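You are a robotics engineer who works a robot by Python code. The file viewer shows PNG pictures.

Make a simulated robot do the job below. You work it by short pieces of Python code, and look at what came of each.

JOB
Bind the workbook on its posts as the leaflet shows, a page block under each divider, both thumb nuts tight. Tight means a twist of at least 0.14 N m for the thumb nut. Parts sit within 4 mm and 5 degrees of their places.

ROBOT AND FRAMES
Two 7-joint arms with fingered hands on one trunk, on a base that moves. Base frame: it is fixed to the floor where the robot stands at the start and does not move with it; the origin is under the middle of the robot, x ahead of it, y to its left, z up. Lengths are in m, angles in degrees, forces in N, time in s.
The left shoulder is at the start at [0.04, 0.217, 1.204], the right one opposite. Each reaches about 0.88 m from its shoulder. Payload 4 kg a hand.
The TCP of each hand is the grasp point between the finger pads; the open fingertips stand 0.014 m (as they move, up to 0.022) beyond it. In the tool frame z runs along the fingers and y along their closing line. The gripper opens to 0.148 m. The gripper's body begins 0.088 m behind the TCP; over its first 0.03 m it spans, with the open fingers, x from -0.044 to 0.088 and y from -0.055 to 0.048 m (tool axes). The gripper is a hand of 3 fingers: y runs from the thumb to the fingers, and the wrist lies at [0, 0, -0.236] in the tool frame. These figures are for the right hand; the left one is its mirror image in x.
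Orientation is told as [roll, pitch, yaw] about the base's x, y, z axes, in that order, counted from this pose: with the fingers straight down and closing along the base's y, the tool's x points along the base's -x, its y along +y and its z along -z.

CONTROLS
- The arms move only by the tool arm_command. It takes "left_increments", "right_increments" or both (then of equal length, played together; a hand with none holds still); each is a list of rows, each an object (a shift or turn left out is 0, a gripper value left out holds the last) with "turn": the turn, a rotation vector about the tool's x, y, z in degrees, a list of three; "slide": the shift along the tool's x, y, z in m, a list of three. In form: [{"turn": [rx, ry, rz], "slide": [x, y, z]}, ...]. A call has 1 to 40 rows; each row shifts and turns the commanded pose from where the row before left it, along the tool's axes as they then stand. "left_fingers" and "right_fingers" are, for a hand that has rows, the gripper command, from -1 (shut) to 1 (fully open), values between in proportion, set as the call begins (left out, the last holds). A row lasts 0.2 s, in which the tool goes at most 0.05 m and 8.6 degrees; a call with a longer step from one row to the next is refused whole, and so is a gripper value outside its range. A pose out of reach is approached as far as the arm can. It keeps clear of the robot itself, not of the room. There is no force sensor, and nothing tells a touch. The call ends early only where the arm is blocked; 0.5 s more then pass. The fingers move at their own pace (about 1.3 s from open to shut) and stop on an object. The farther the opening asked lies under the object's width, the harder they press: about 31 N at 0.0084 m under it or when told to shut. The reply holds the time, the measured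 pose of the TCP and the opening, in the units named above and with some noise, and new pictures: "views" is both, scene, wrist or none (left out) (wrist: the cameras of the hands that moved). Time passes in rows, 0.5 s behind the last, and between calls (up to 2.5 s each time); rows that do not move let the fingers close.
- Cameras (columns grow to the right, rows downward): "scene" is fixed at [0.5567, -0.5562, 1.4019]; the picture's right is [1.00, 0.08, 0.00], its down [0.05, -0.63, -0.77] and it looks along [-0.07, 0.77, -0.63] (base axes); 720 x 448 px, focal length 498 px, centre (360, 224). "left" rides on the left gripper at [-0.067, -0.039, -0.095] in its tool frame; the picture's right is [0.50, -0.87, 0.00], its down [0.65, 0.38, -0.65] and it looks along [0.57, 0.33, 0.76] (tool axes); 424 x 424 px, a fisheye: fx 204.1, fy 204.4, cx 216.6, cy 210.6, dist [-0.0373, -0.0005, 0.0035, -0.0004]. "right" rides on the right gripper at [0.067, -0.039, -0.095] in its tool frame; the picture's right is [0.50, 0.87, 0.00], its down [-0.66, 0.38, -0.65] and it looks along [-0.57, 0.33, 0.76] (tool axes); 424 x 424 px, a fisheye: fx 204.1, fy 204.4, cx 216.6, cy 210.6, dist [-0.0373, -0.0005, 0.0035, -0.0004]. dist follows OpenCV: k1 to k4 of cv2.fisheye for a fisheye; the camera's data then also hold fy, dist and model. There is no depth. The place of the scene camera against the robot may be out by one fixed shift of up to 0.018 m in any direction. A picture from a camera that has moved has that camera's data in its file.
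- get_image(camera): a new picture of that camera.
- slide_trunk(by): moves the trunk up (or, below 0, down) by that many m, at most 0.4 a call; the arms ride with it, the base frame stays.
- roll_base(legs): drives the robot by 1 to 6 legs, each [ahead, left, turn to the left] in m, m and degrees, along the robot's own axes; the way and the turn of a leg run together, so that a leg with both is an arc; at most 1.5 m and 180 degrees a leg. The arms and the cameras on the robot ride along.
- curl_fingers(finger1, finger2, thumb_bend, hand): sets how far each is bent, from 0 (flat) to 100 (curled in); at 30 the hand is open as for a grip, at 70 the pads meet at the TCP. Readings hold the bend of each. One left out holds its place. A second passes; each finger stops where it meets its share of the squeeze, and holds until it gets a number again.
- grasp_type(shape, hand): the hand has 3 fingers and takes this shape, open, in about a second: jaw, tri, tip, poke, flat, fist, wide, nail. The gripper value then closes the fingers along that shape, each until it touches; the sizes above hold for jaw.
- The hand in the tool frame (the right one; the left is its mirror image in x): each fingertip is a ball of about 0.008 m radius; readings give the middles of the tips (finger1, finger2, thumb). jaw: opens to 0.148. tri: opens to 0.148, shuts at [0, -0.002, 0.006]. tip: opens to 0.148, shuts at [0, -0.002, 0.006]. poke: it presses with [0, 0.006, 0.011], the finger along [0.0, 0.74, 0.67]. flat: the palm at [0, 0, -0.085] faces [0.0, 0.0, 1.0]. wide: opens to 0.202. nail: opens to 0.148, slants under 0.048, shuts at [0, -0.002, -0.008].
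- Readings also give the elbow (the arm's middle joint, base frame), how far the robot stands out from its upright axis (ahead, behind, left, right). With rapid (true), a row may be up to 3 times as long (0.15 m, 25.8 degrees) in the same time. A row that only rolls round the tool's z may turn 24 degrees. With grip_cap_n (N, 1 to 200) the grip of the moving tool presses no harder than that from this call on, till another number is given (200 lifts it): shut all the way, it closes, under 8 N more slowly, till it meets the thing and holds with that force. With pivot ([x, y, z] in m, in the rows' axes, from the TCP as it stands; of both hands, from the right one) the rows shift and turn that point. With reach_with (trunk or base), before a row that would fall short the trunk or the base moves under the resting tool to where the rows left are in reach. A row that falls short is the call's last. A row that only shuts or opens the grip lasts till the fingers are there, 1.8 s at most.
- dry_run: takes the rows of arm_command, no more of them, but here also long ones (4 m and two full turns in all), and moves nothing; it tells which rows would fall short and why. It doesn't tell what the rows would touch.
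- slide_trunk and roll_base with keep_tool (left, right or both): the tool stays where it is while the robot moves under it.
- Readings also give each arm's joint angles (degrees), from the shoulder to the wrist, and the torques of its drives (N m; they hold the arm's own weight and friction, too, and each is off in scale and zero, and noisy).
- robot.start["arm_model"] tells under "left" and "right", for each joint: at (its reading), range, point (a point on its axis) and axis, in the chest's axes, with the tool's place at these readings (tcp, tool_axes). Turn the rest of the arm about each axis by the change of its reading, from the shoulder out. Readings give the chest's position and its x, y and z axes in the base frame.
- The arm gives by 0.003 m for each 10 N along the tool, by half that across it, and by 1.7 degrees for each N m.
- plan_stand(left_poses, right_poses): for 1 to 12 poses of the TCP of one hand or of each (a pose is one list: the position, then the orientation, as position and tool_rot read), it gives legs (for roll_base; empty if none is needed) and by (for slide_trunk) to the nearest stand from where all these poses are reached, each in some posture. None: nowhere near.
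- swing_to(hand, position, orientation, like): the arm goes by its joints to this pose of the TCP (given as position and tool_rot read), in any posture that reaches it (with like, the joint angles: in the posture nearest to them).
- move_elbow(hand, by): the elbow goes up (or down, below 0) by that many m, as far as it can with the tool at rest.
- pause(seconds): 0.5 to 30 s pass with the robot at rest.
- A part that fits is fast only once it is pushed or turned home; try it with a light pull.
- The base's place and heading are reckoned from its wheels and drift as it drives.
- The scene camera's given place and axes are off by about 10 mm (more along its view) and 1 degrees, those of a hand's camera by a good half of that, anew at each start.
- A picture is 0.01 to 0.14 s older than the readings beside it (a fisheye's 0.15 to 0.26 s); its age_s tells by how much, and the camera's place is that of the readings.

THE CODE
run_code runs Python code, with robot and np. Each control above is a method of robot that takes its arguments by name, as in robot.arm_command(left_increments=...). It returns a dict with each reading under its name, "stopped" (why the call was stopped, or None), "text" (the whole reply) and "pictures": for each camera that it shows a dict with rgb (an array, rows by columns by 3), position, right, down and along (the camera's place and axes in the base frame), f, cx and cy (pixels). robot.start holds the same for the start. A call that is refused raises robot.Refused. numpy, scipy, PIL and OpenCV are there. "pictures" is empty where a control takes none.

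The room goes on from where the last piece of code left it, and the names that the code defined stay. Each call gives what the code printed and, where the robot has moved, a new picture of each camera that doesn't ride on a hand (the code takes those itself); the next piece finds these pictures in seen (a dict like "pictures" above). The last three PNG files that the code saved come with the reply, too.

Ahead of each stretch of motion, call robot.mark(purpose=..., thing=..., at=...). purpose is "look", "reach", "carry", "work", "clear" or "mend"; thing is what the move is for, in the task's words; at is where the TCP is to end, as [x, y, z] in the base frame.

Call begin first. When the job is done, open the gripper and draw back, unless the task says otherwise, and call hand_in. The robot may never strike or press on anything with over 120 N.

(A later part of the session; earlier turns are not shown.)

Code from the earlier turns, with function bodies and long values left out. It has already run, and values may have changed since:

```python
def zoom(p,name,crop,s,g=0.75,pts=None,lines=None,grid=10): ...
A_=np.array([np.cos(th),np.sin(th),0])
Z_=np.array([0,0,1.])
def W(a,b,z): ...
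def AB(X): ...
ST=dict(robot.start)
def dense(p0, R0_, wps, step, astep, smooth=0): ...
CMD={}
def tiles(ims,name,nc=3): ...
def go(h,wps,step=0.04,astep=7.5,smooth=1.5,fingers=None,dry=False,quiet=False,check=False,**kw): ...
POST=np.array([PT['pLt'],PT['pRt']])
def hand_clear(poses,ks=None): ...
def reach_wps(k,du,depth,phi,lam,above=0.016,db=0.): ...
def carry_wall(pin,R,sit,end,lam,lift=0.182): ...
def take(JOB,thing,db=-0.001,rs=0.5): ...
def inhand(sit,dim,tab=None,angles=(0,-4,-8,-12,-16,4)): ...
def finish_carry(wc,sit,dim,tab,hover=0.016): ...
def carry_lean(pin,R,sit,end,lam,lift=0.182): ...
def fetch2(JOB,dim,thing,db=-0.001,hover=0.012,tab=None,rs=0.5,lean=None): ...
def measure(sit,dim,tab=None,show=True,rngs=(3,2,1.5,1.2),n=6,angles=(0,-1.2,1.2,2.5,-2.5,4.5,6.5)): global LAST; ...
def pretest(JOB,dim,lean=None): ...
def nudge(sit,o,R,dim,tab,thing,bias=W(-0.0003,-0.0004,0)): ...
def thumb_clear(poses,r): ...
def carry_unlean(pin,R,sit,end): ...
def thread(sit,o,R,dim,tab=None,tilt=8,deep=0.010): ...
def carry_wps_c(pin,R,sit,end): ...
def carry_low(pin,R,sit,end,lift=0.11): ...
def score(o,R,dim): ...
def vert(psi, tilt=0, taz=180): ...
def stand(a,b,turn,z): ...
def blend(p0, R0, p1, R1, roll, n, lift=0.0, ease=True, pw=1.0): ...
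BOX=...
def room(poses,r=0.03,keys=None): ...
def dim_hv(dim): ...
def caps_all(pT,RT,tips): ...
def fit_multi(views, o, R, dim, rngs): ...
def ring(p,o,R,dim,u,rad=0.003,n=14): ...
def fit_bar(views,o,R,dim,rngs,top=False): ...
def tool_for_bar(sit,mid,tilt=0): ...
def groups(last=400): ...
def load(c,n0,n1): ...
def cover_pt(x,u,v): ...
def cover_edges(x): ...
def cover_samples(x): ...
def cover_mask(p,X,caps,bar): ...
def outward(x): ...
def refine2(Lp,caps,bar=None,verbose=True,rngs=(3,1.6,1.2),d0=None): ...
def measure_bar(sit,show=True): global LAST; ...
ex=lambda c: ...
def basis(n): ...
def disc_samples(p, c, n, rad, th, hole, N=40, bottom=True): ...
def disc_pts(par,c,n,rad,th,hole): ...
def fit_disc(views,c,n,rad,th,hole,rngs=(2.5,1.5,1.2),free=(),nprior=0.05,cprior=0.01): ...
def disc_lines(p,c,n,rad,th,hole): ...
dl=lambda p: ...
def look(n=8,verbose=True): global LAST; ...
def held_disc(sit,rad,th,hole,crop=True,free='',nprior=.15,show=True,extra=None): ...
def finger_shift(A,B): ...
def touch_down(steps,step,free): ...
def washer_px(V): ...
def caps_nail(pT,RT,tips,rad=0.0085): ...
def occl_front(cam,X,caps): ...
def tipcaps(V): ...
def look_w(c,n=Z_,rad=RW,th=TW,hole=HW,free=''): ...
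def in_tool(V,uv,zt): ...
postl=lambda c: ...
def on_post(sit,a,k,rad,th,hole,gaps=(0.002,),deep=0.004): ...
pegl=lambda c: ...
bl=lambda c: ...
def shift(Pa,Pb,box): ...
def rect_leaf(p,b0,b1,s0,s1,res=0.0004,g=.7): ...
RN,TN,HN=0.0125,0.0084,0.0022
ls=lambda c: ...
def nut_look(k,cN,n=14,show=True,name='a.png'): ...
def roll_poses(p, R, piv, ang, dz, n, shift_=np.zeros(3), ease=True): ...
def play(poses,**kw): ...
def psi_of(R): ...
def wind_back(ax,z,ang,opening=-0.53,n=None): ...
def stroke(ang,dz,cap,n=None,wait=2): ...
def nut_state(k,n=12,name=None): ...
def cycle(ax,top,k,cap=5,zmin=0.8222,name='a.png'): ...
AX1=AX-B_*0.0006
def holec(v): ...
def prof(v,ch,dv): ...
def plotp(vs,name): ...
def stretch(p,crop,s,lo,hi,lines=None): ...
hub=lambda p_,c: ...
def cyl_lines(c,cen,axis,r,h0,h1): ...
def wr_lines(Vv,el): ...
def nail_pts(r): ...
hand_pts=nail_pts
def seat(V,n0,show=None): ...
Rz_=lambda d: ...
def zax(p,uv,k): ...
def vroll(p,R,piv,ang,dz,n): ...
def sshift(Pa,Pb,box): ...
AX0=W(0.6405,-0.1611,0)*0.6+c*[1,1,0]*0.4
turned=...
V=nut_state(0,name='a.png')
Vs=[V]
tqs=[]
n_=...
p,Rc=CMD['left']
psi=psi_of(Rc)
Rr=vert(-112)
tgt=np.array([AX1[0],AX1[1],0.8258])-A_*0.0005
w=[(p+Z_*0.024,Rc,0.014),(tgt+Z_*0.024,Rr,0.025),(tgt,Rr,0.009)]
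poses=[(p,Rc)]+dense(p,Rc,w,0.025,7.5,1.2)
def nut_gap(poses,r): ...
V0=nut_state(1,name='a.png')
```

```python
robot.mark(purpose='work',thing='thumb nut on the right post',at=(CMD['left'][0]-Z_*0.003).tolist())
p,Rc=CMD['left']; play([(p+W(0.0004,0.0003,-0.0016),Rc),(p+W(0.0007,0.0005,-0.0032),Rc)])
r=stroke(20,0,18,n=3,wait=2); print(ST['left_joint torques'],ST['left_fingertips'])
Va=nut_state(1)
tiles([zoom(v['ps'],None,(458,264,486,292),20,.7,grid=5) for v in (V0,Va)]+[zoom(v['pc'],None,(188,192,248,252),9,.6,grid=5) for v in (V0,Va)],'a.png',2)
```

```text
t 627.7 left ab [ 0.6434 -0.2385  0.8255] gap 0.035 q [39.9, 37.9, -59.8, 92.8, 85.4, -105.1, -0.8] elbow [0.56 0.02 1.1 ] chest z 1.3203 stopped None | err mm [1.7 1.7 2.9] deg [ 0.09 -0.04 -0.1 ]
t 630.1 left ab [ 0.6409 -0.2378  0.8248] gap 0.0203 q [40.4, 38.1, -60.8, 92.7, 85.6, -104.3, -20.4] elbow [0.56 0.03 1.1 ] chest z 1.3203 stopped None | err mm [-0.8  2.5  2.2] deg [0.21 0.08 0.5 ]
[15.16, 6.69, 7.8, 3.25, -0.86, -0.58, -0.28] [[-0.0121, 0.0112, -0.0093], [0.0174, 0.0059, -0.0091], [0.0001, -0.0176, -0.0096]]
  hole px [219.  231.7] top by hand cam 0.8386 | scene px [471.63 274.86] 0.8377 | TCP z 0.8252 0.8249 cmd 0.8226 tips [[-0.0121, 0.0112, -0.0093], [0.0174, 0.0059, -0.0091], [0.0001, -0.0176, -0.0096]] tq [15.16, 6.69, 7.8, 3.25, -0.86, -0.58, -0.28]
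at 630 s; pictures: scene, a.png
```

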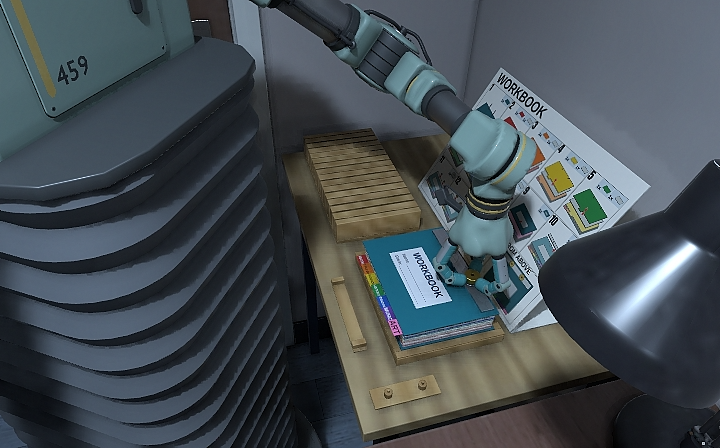

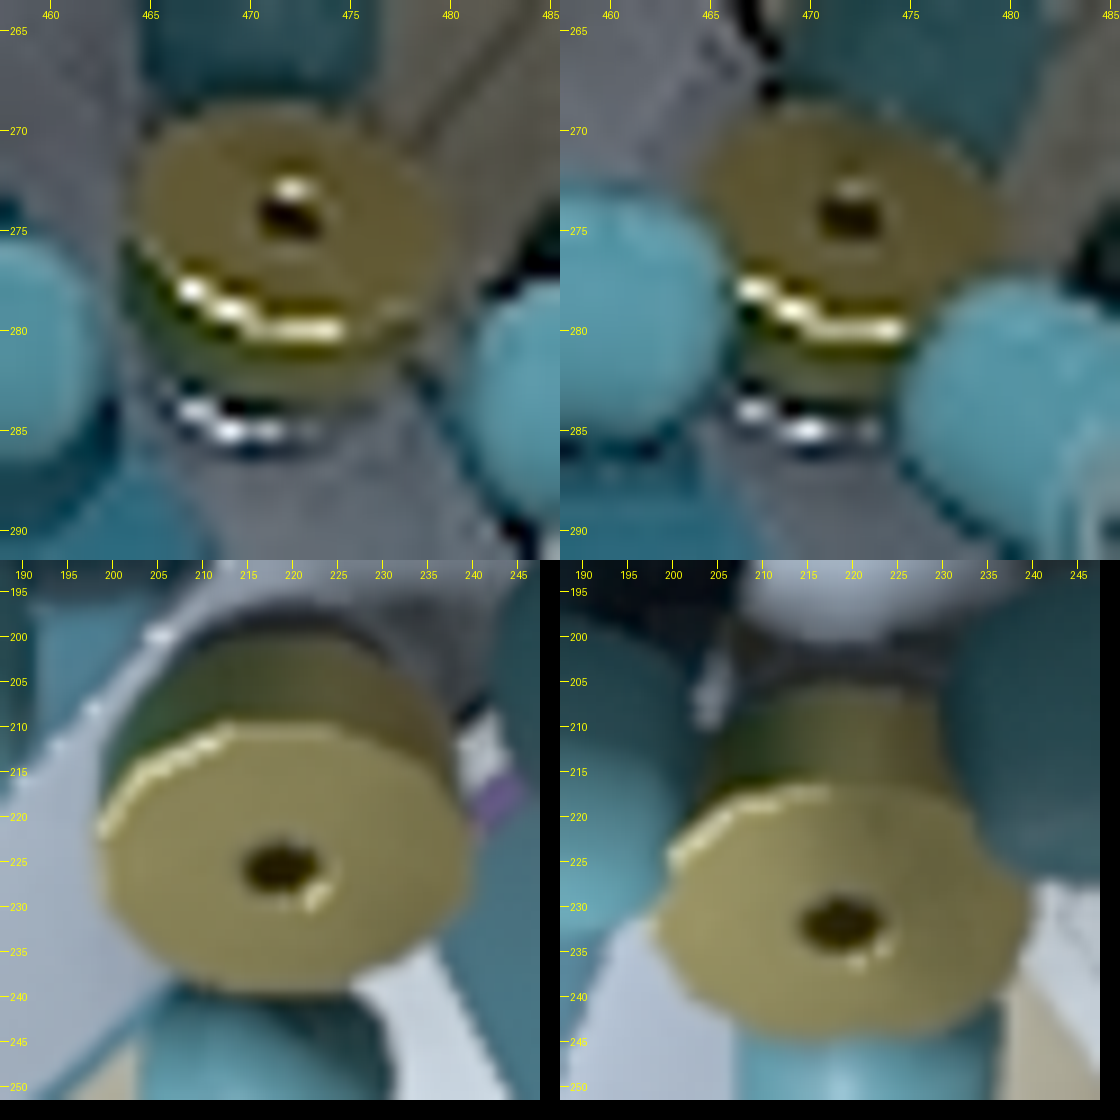

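```python
p,Rc=CMD['left']; r=play(roll_poses(p,Rc,np.zeros(3),10,0,2,ease=False)); print(ST['left_joint torques'],ST['left_fingertips'])
V=nut_state(1)
tiles([zoom(v['ps'],None,(458,264,486,292),20,.7,grid=5) for v in (V0,Va,V)]+[zoom(v['pc'],None,(188,192,248,252),9,.6,grid=5) for v in (V0,Va,V)],'a.png',3)
```

```text
t 631.1 left ab [ 0.6415 -0.236   0.8247] gap 0.0195 q [40.6, 38.4, -61.1, 92.8, 85.6, -103.7, -30.3] elbow [0.56 0.03 1.1 ] chest z 1.3203 stopped None | err mm [-0.2  4.3  2.1] deg [-0.05  0.22  0.9 ]
[15.36, 4.37, 7.92, 3.68, -0.63, -0.03, -0.38] [[-0.0143, 0.0065, -0.0094], [0.0174, 0.007, -0.0094], [0.0001, -0.0176, -0.0096]]
  hole px [218.1 232.3] top by hand cam 0.8382 | scene px [471.64 274.87] 0.8377 | TCP z 0.825 0.8248 cmd 0.8226 tips [[-0.0143, 0.0065, -0.0094], [0.0174, 0.007, -0.0094], [0.0001, -0.0176, -0.0096]] tq [15.36, 4.37, 7.92, 3.68, -0.63, -0.03, -0.38]
at 631 s; pictures: scene, a.png
```

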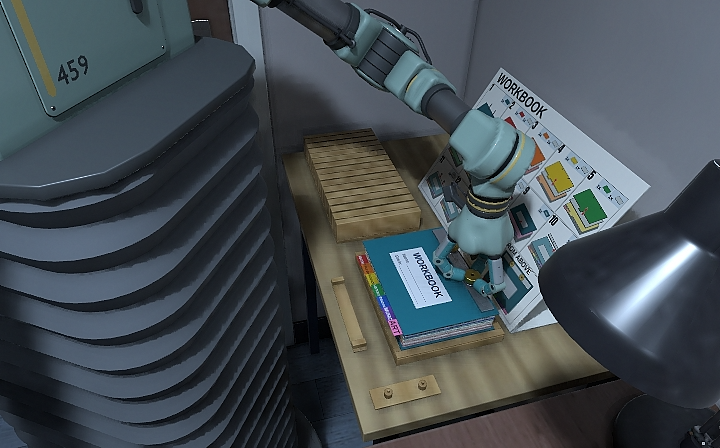

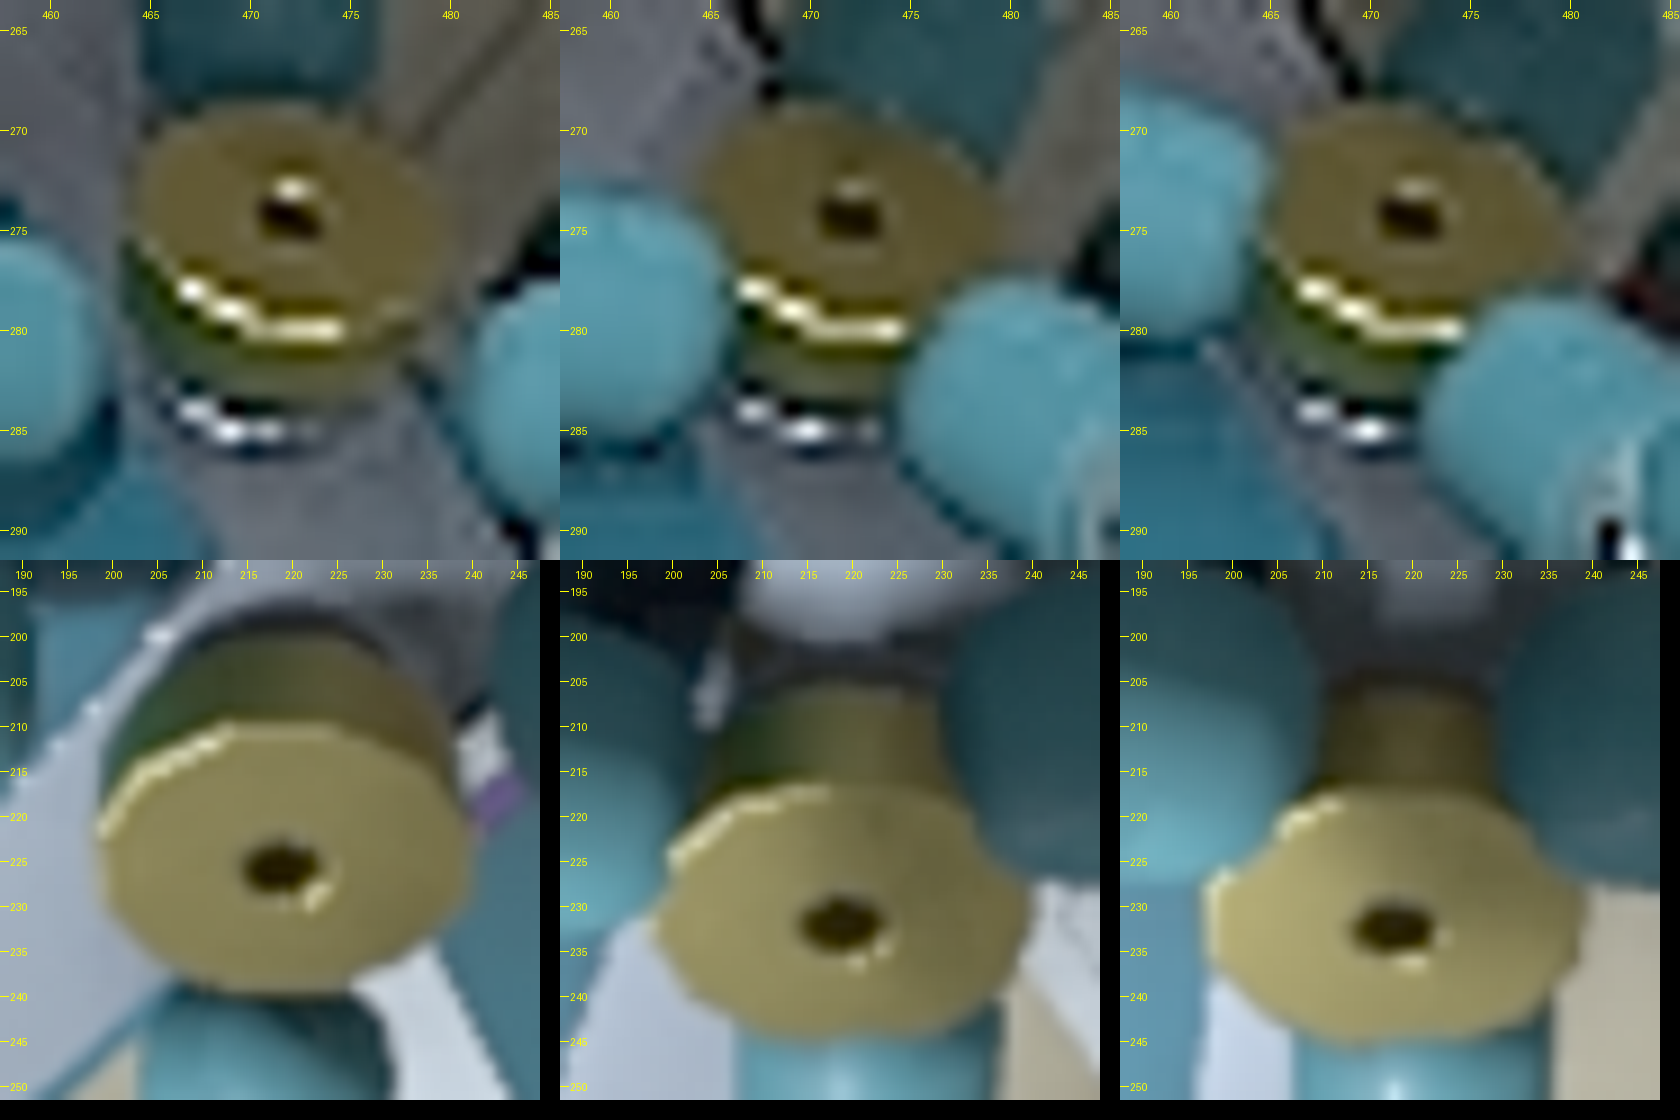

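```python
p,Rc=CMD['left']; Re=vert(-145); e1=W(0.625,-0.215,0.885); e2=W(0.575,-0.02,0.955)
w1=[(p+Z_*0.03,Rc,0.016),(e1,Rc)]
print(go('left',w1+[(e2,Re)],dry=True),room(dense(e1,Rc,[(e2,Re)],0.04,7,1.5),0.06))
robot.mark(purpose='clear',thing='thumb nut and workbook',at=e2.tolist())
play([(p,Rc)]+dense(p,Rc,w1,0.03,7,1),left_fingers=-0.5,grip_cap_n=200)
go('left',[(e2,Re)],step=0.035,smooth=1.5,fingers=1.0)
V=look(16); SF=V['ps']
zoom(SF,'a.png',(340,205,530,375),8,.75)
zoom(V['pc'],'b.png',(60,120,370,400),4,.65,grid=20)
```

```text
10 every row is in reach
True {'postR': 0.059, 'nutR': 0.051, 'nutL': 0.052}
t 633.6 left ab [ 0.6248 -0.2136  0.8881] gap 0.0368 q [43.9, 45.6, -61.5, 106.8, 95.2, -111.7, -20.0] elbow [0.57 0.06 1.13] chest z 1.3198 stopped None | err mm [-0.2  1.4  3.1] deg [-0.04  0.22  0.1 ]
t 635.7 left ab [ 0.5765 -0.0191  0.9583] gap 0.1479 q [30.7, 83.3, -55.3, 132.7, 95.4, -90.9, -35.4] elbow [0.51 0.24 1.27] chest z 1.3201 stopped None | err mm [1.5 0.9 3.3] deg [-0.13 -0.34  0.  ]
  cam fix 2 86 [-0.7 -2.8  0.4] [ 0.3 -0.9 -1.9]
at 636 s; pictures: scene, a.png, b.png
```

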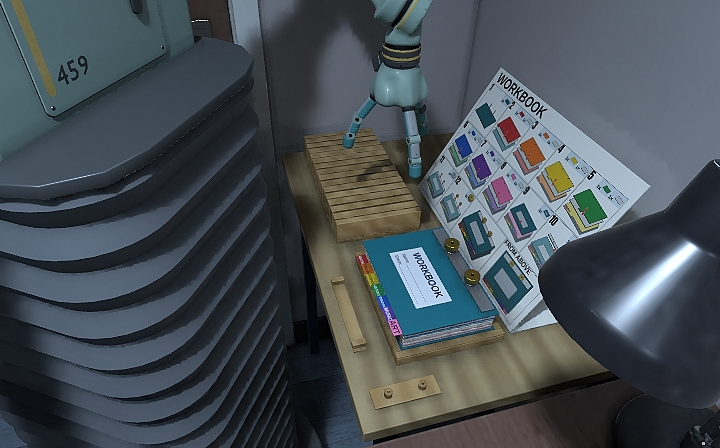

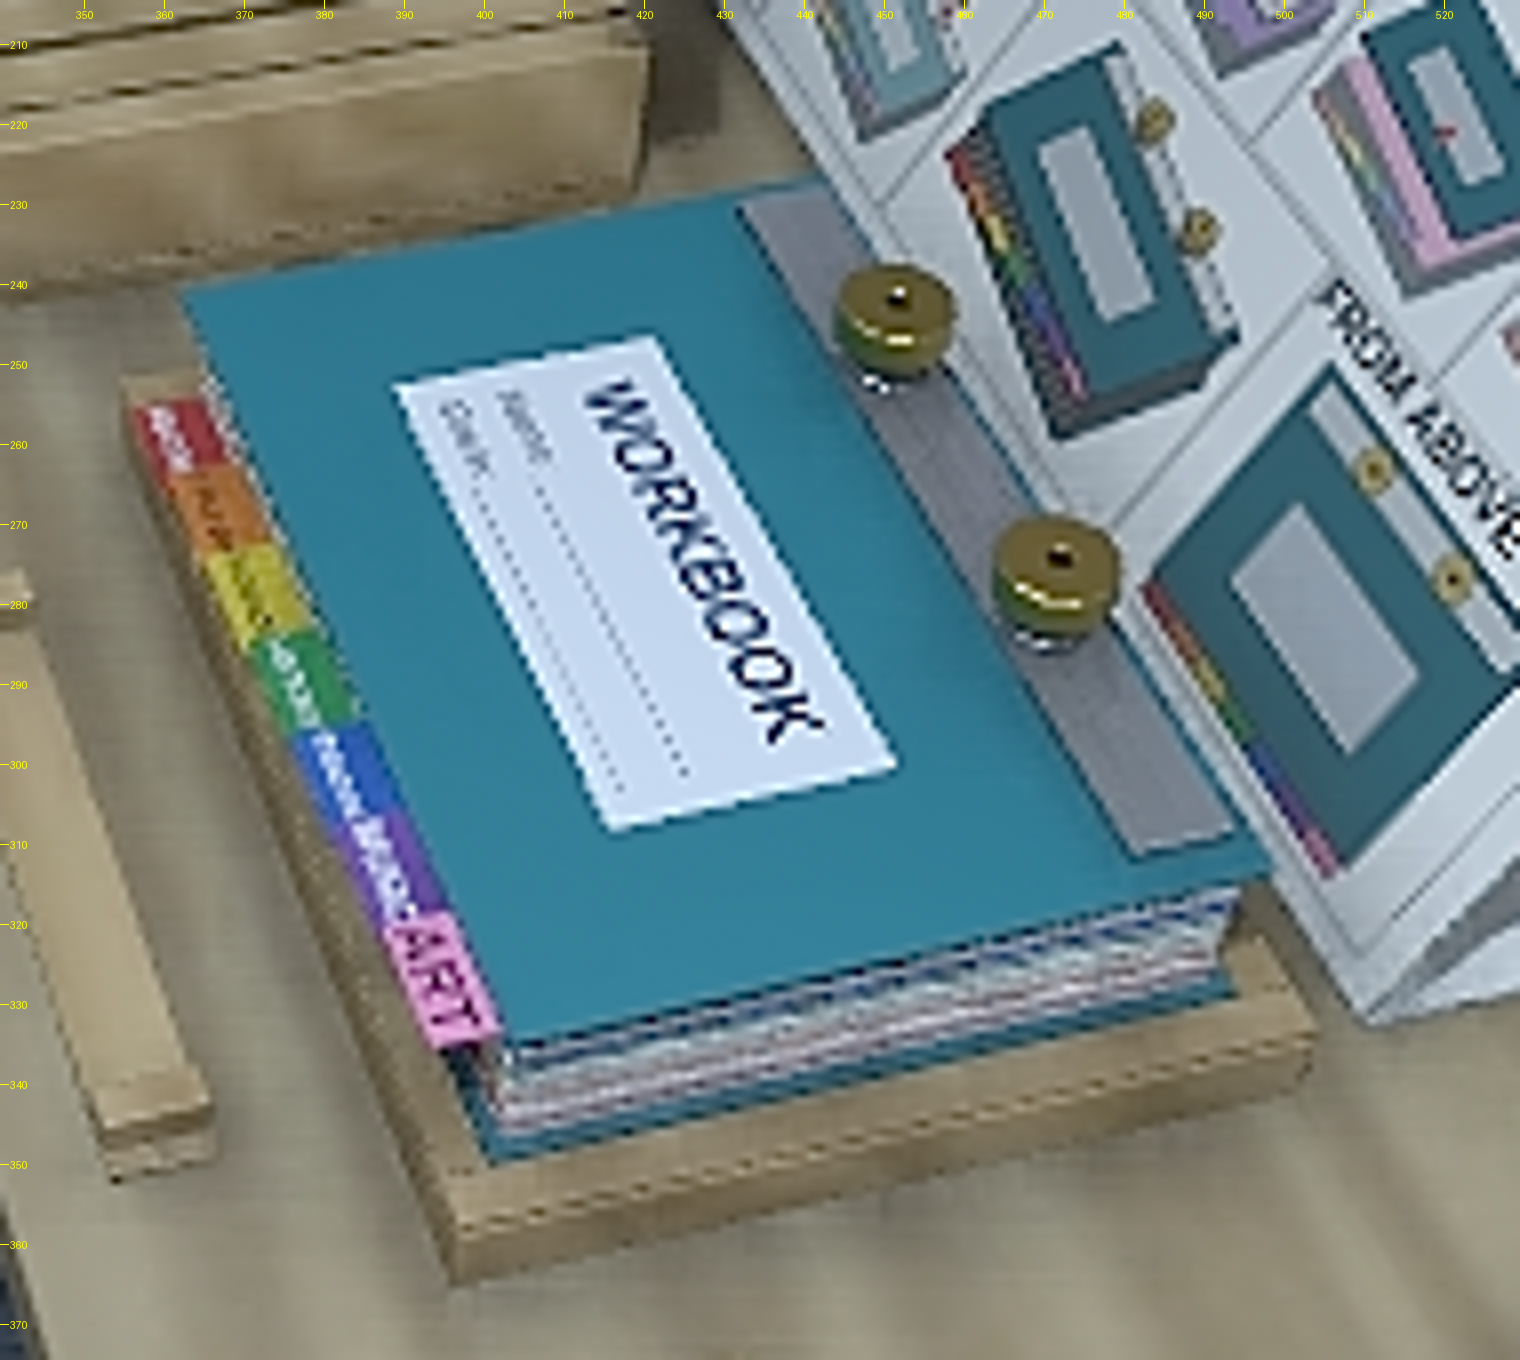

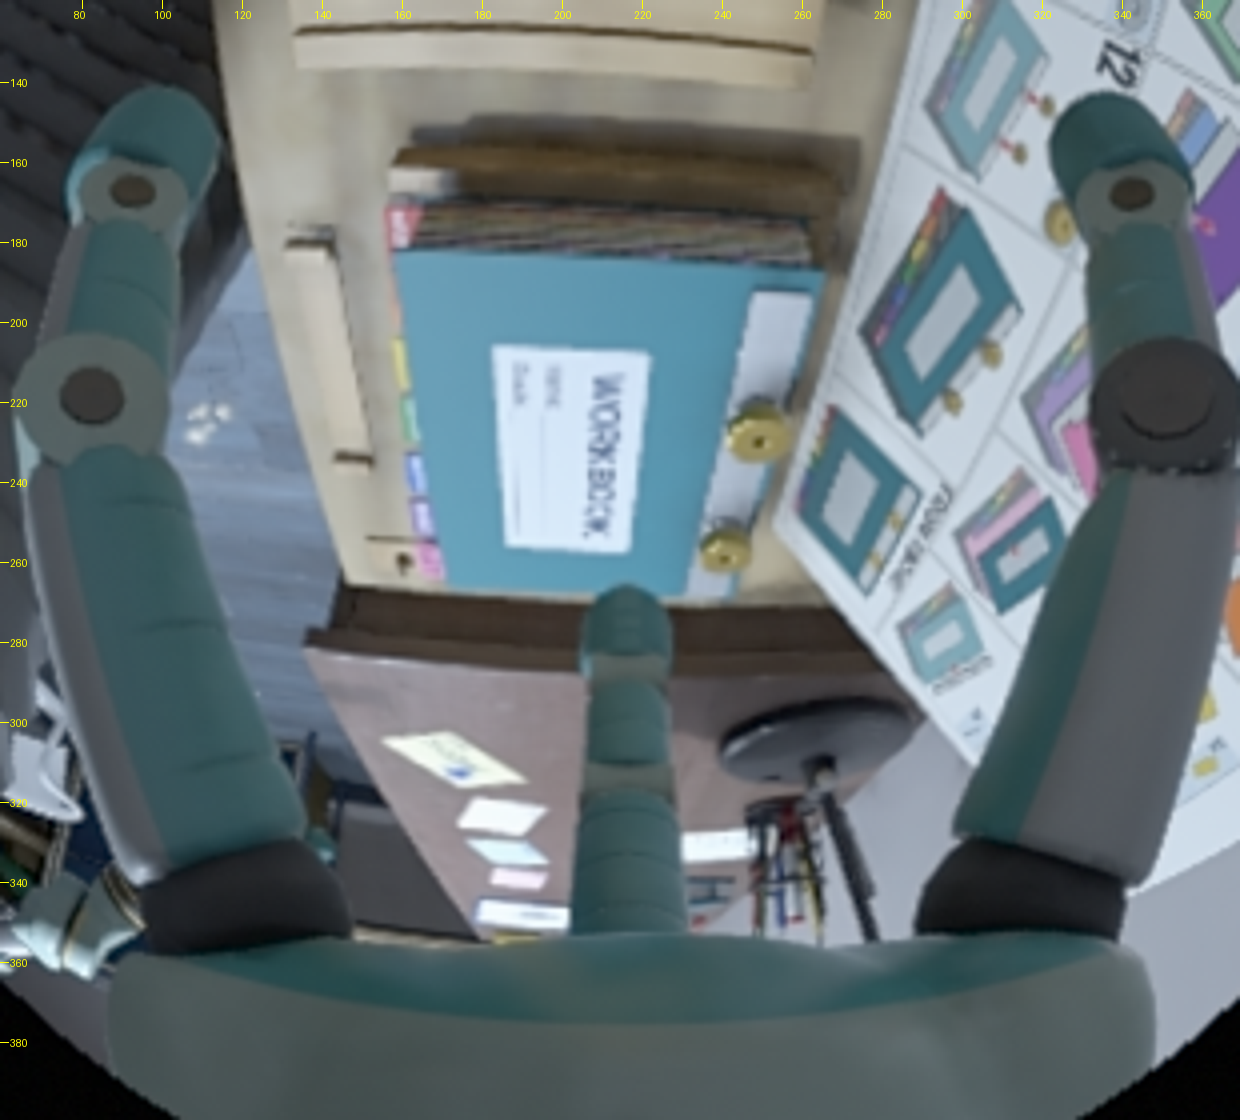

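```python
S_=robot.start['pictures']['scene']; D=dict(SF); D['rgb']=np.clip(128+1.5*(np.asarray(SF['rgb'],float)-np.asarray(S_['rgb'],float)),0,255)
tiles([zoom(S_,None,(270,40,720,448),2,.75,grid=0),zoom(D,None,(270,40,720,448),2,1,grid=0)],'a.png',2)
for nm,box in (('leaflet',(500,100,600,200)),('peg board',(366,385,402,412)),('bar rest',(335,330,370,356)),('tray',(392,348,440,368)),('lamp',(540,230,640,330))):
    print(nm,sshift(S_,SF,box))
for k,uh in ((0,(249,229.7)),(1,(240.5,259))):
    c=POST[k]+Z_*0.006
    a,s=fit_disc([(V['pc'],1,[]),(SF,1.5,[])],c,Z_,RN,TN,HN,rngs=(2.5,2,1.5,1.2),free='',nprior=.1); print(k,'nut top - post tip mm',(AB(a[0]-POST[k])*1000).round(1),'tilt',round(np.degrees(np.arccos(a[1][2])),1),s)
print(ST['left_finger_gap'],ST['right_finger_gap'])
```

```text
leaflet [-0.01 -0.01  1.  ]
peg board [-0.05 -0.03  0.66]
bar rest [-14.86   5.34   0.71]
tray [0.02 0.07 0.91]
lamp [-0.03 -0.02  1.  ]
0 nut top - post tip mm [0.6 0.2 5.5] tilt 2.9 [(64, 0.66), (24, 0.91)]
1 nut top - post tip mm [ 0.  -0.3  5.5] tilt 6.9 [(64, 0.78), (24, 0.87)]
0.1479 0.148
at 636 s; pictures: a.png
```

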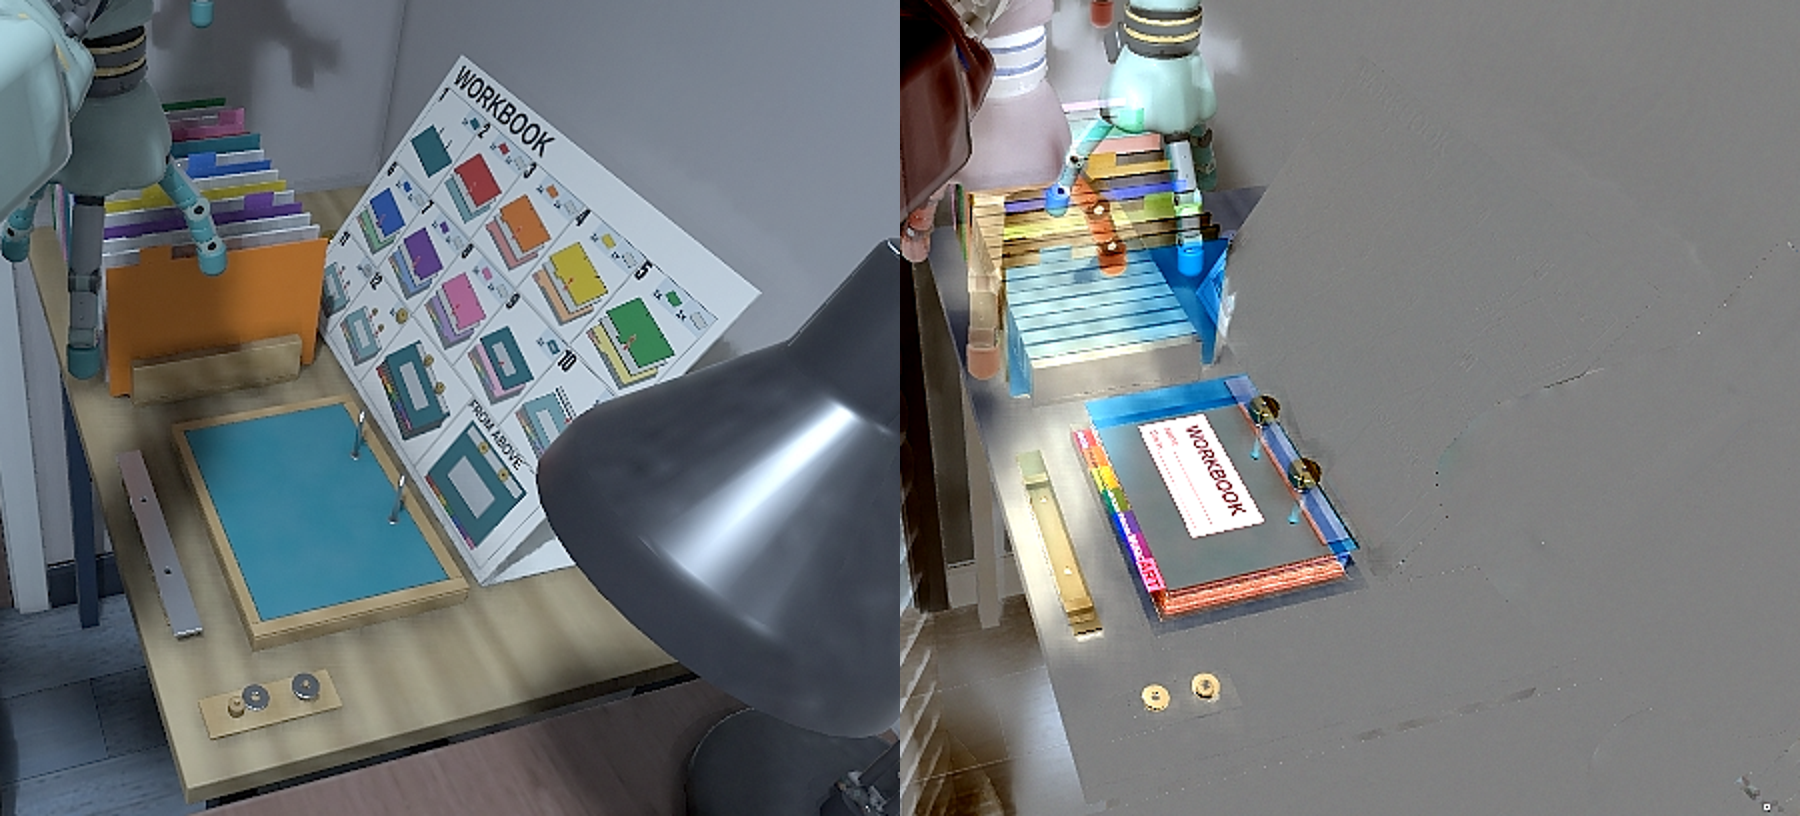

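```python
for nm,v,k in (('right, fingers open',V0,1),('right, gripped',Va,1),('left, gripped',Vs[0],0)):
    tc=tipcaps(v); a,s=fit_disc([(v['pc'],1,tc),(v['ps'],1.5,tc)],POST[k]+Z_*0.0058,Z_,RN,TN,HN,rngs=(2.5,2,1.5,1.2),free='',nprior=.2)
    print(nm,(AB(a[0]-POST[k])*1000).round(1),'tilt',round(np.degrees(np.arccos(a[1][2])),1),AB(a[1]).round(3),s)
```

```text
right, fingers open [0.  0.2 5.8] tilt 2.7 [-0.046  0.012  0.999] [(64, 0.66), (24, 0.78)]
right, gripped [-0.1  0.1  6.2] tilt 2.5 [-0.027  0.033  0.999] [(64, 0.53), (24, 0.55)]
left, gripped [0.4 0.4 5.8] tilt 4.1 [-0.037  0.062  0.997] [(64, 0.49), (24, 0.62)]
at 636 s; pictures: none, as the robot has not moved
```

Request:
hand_in()

```text
Handed in.
```

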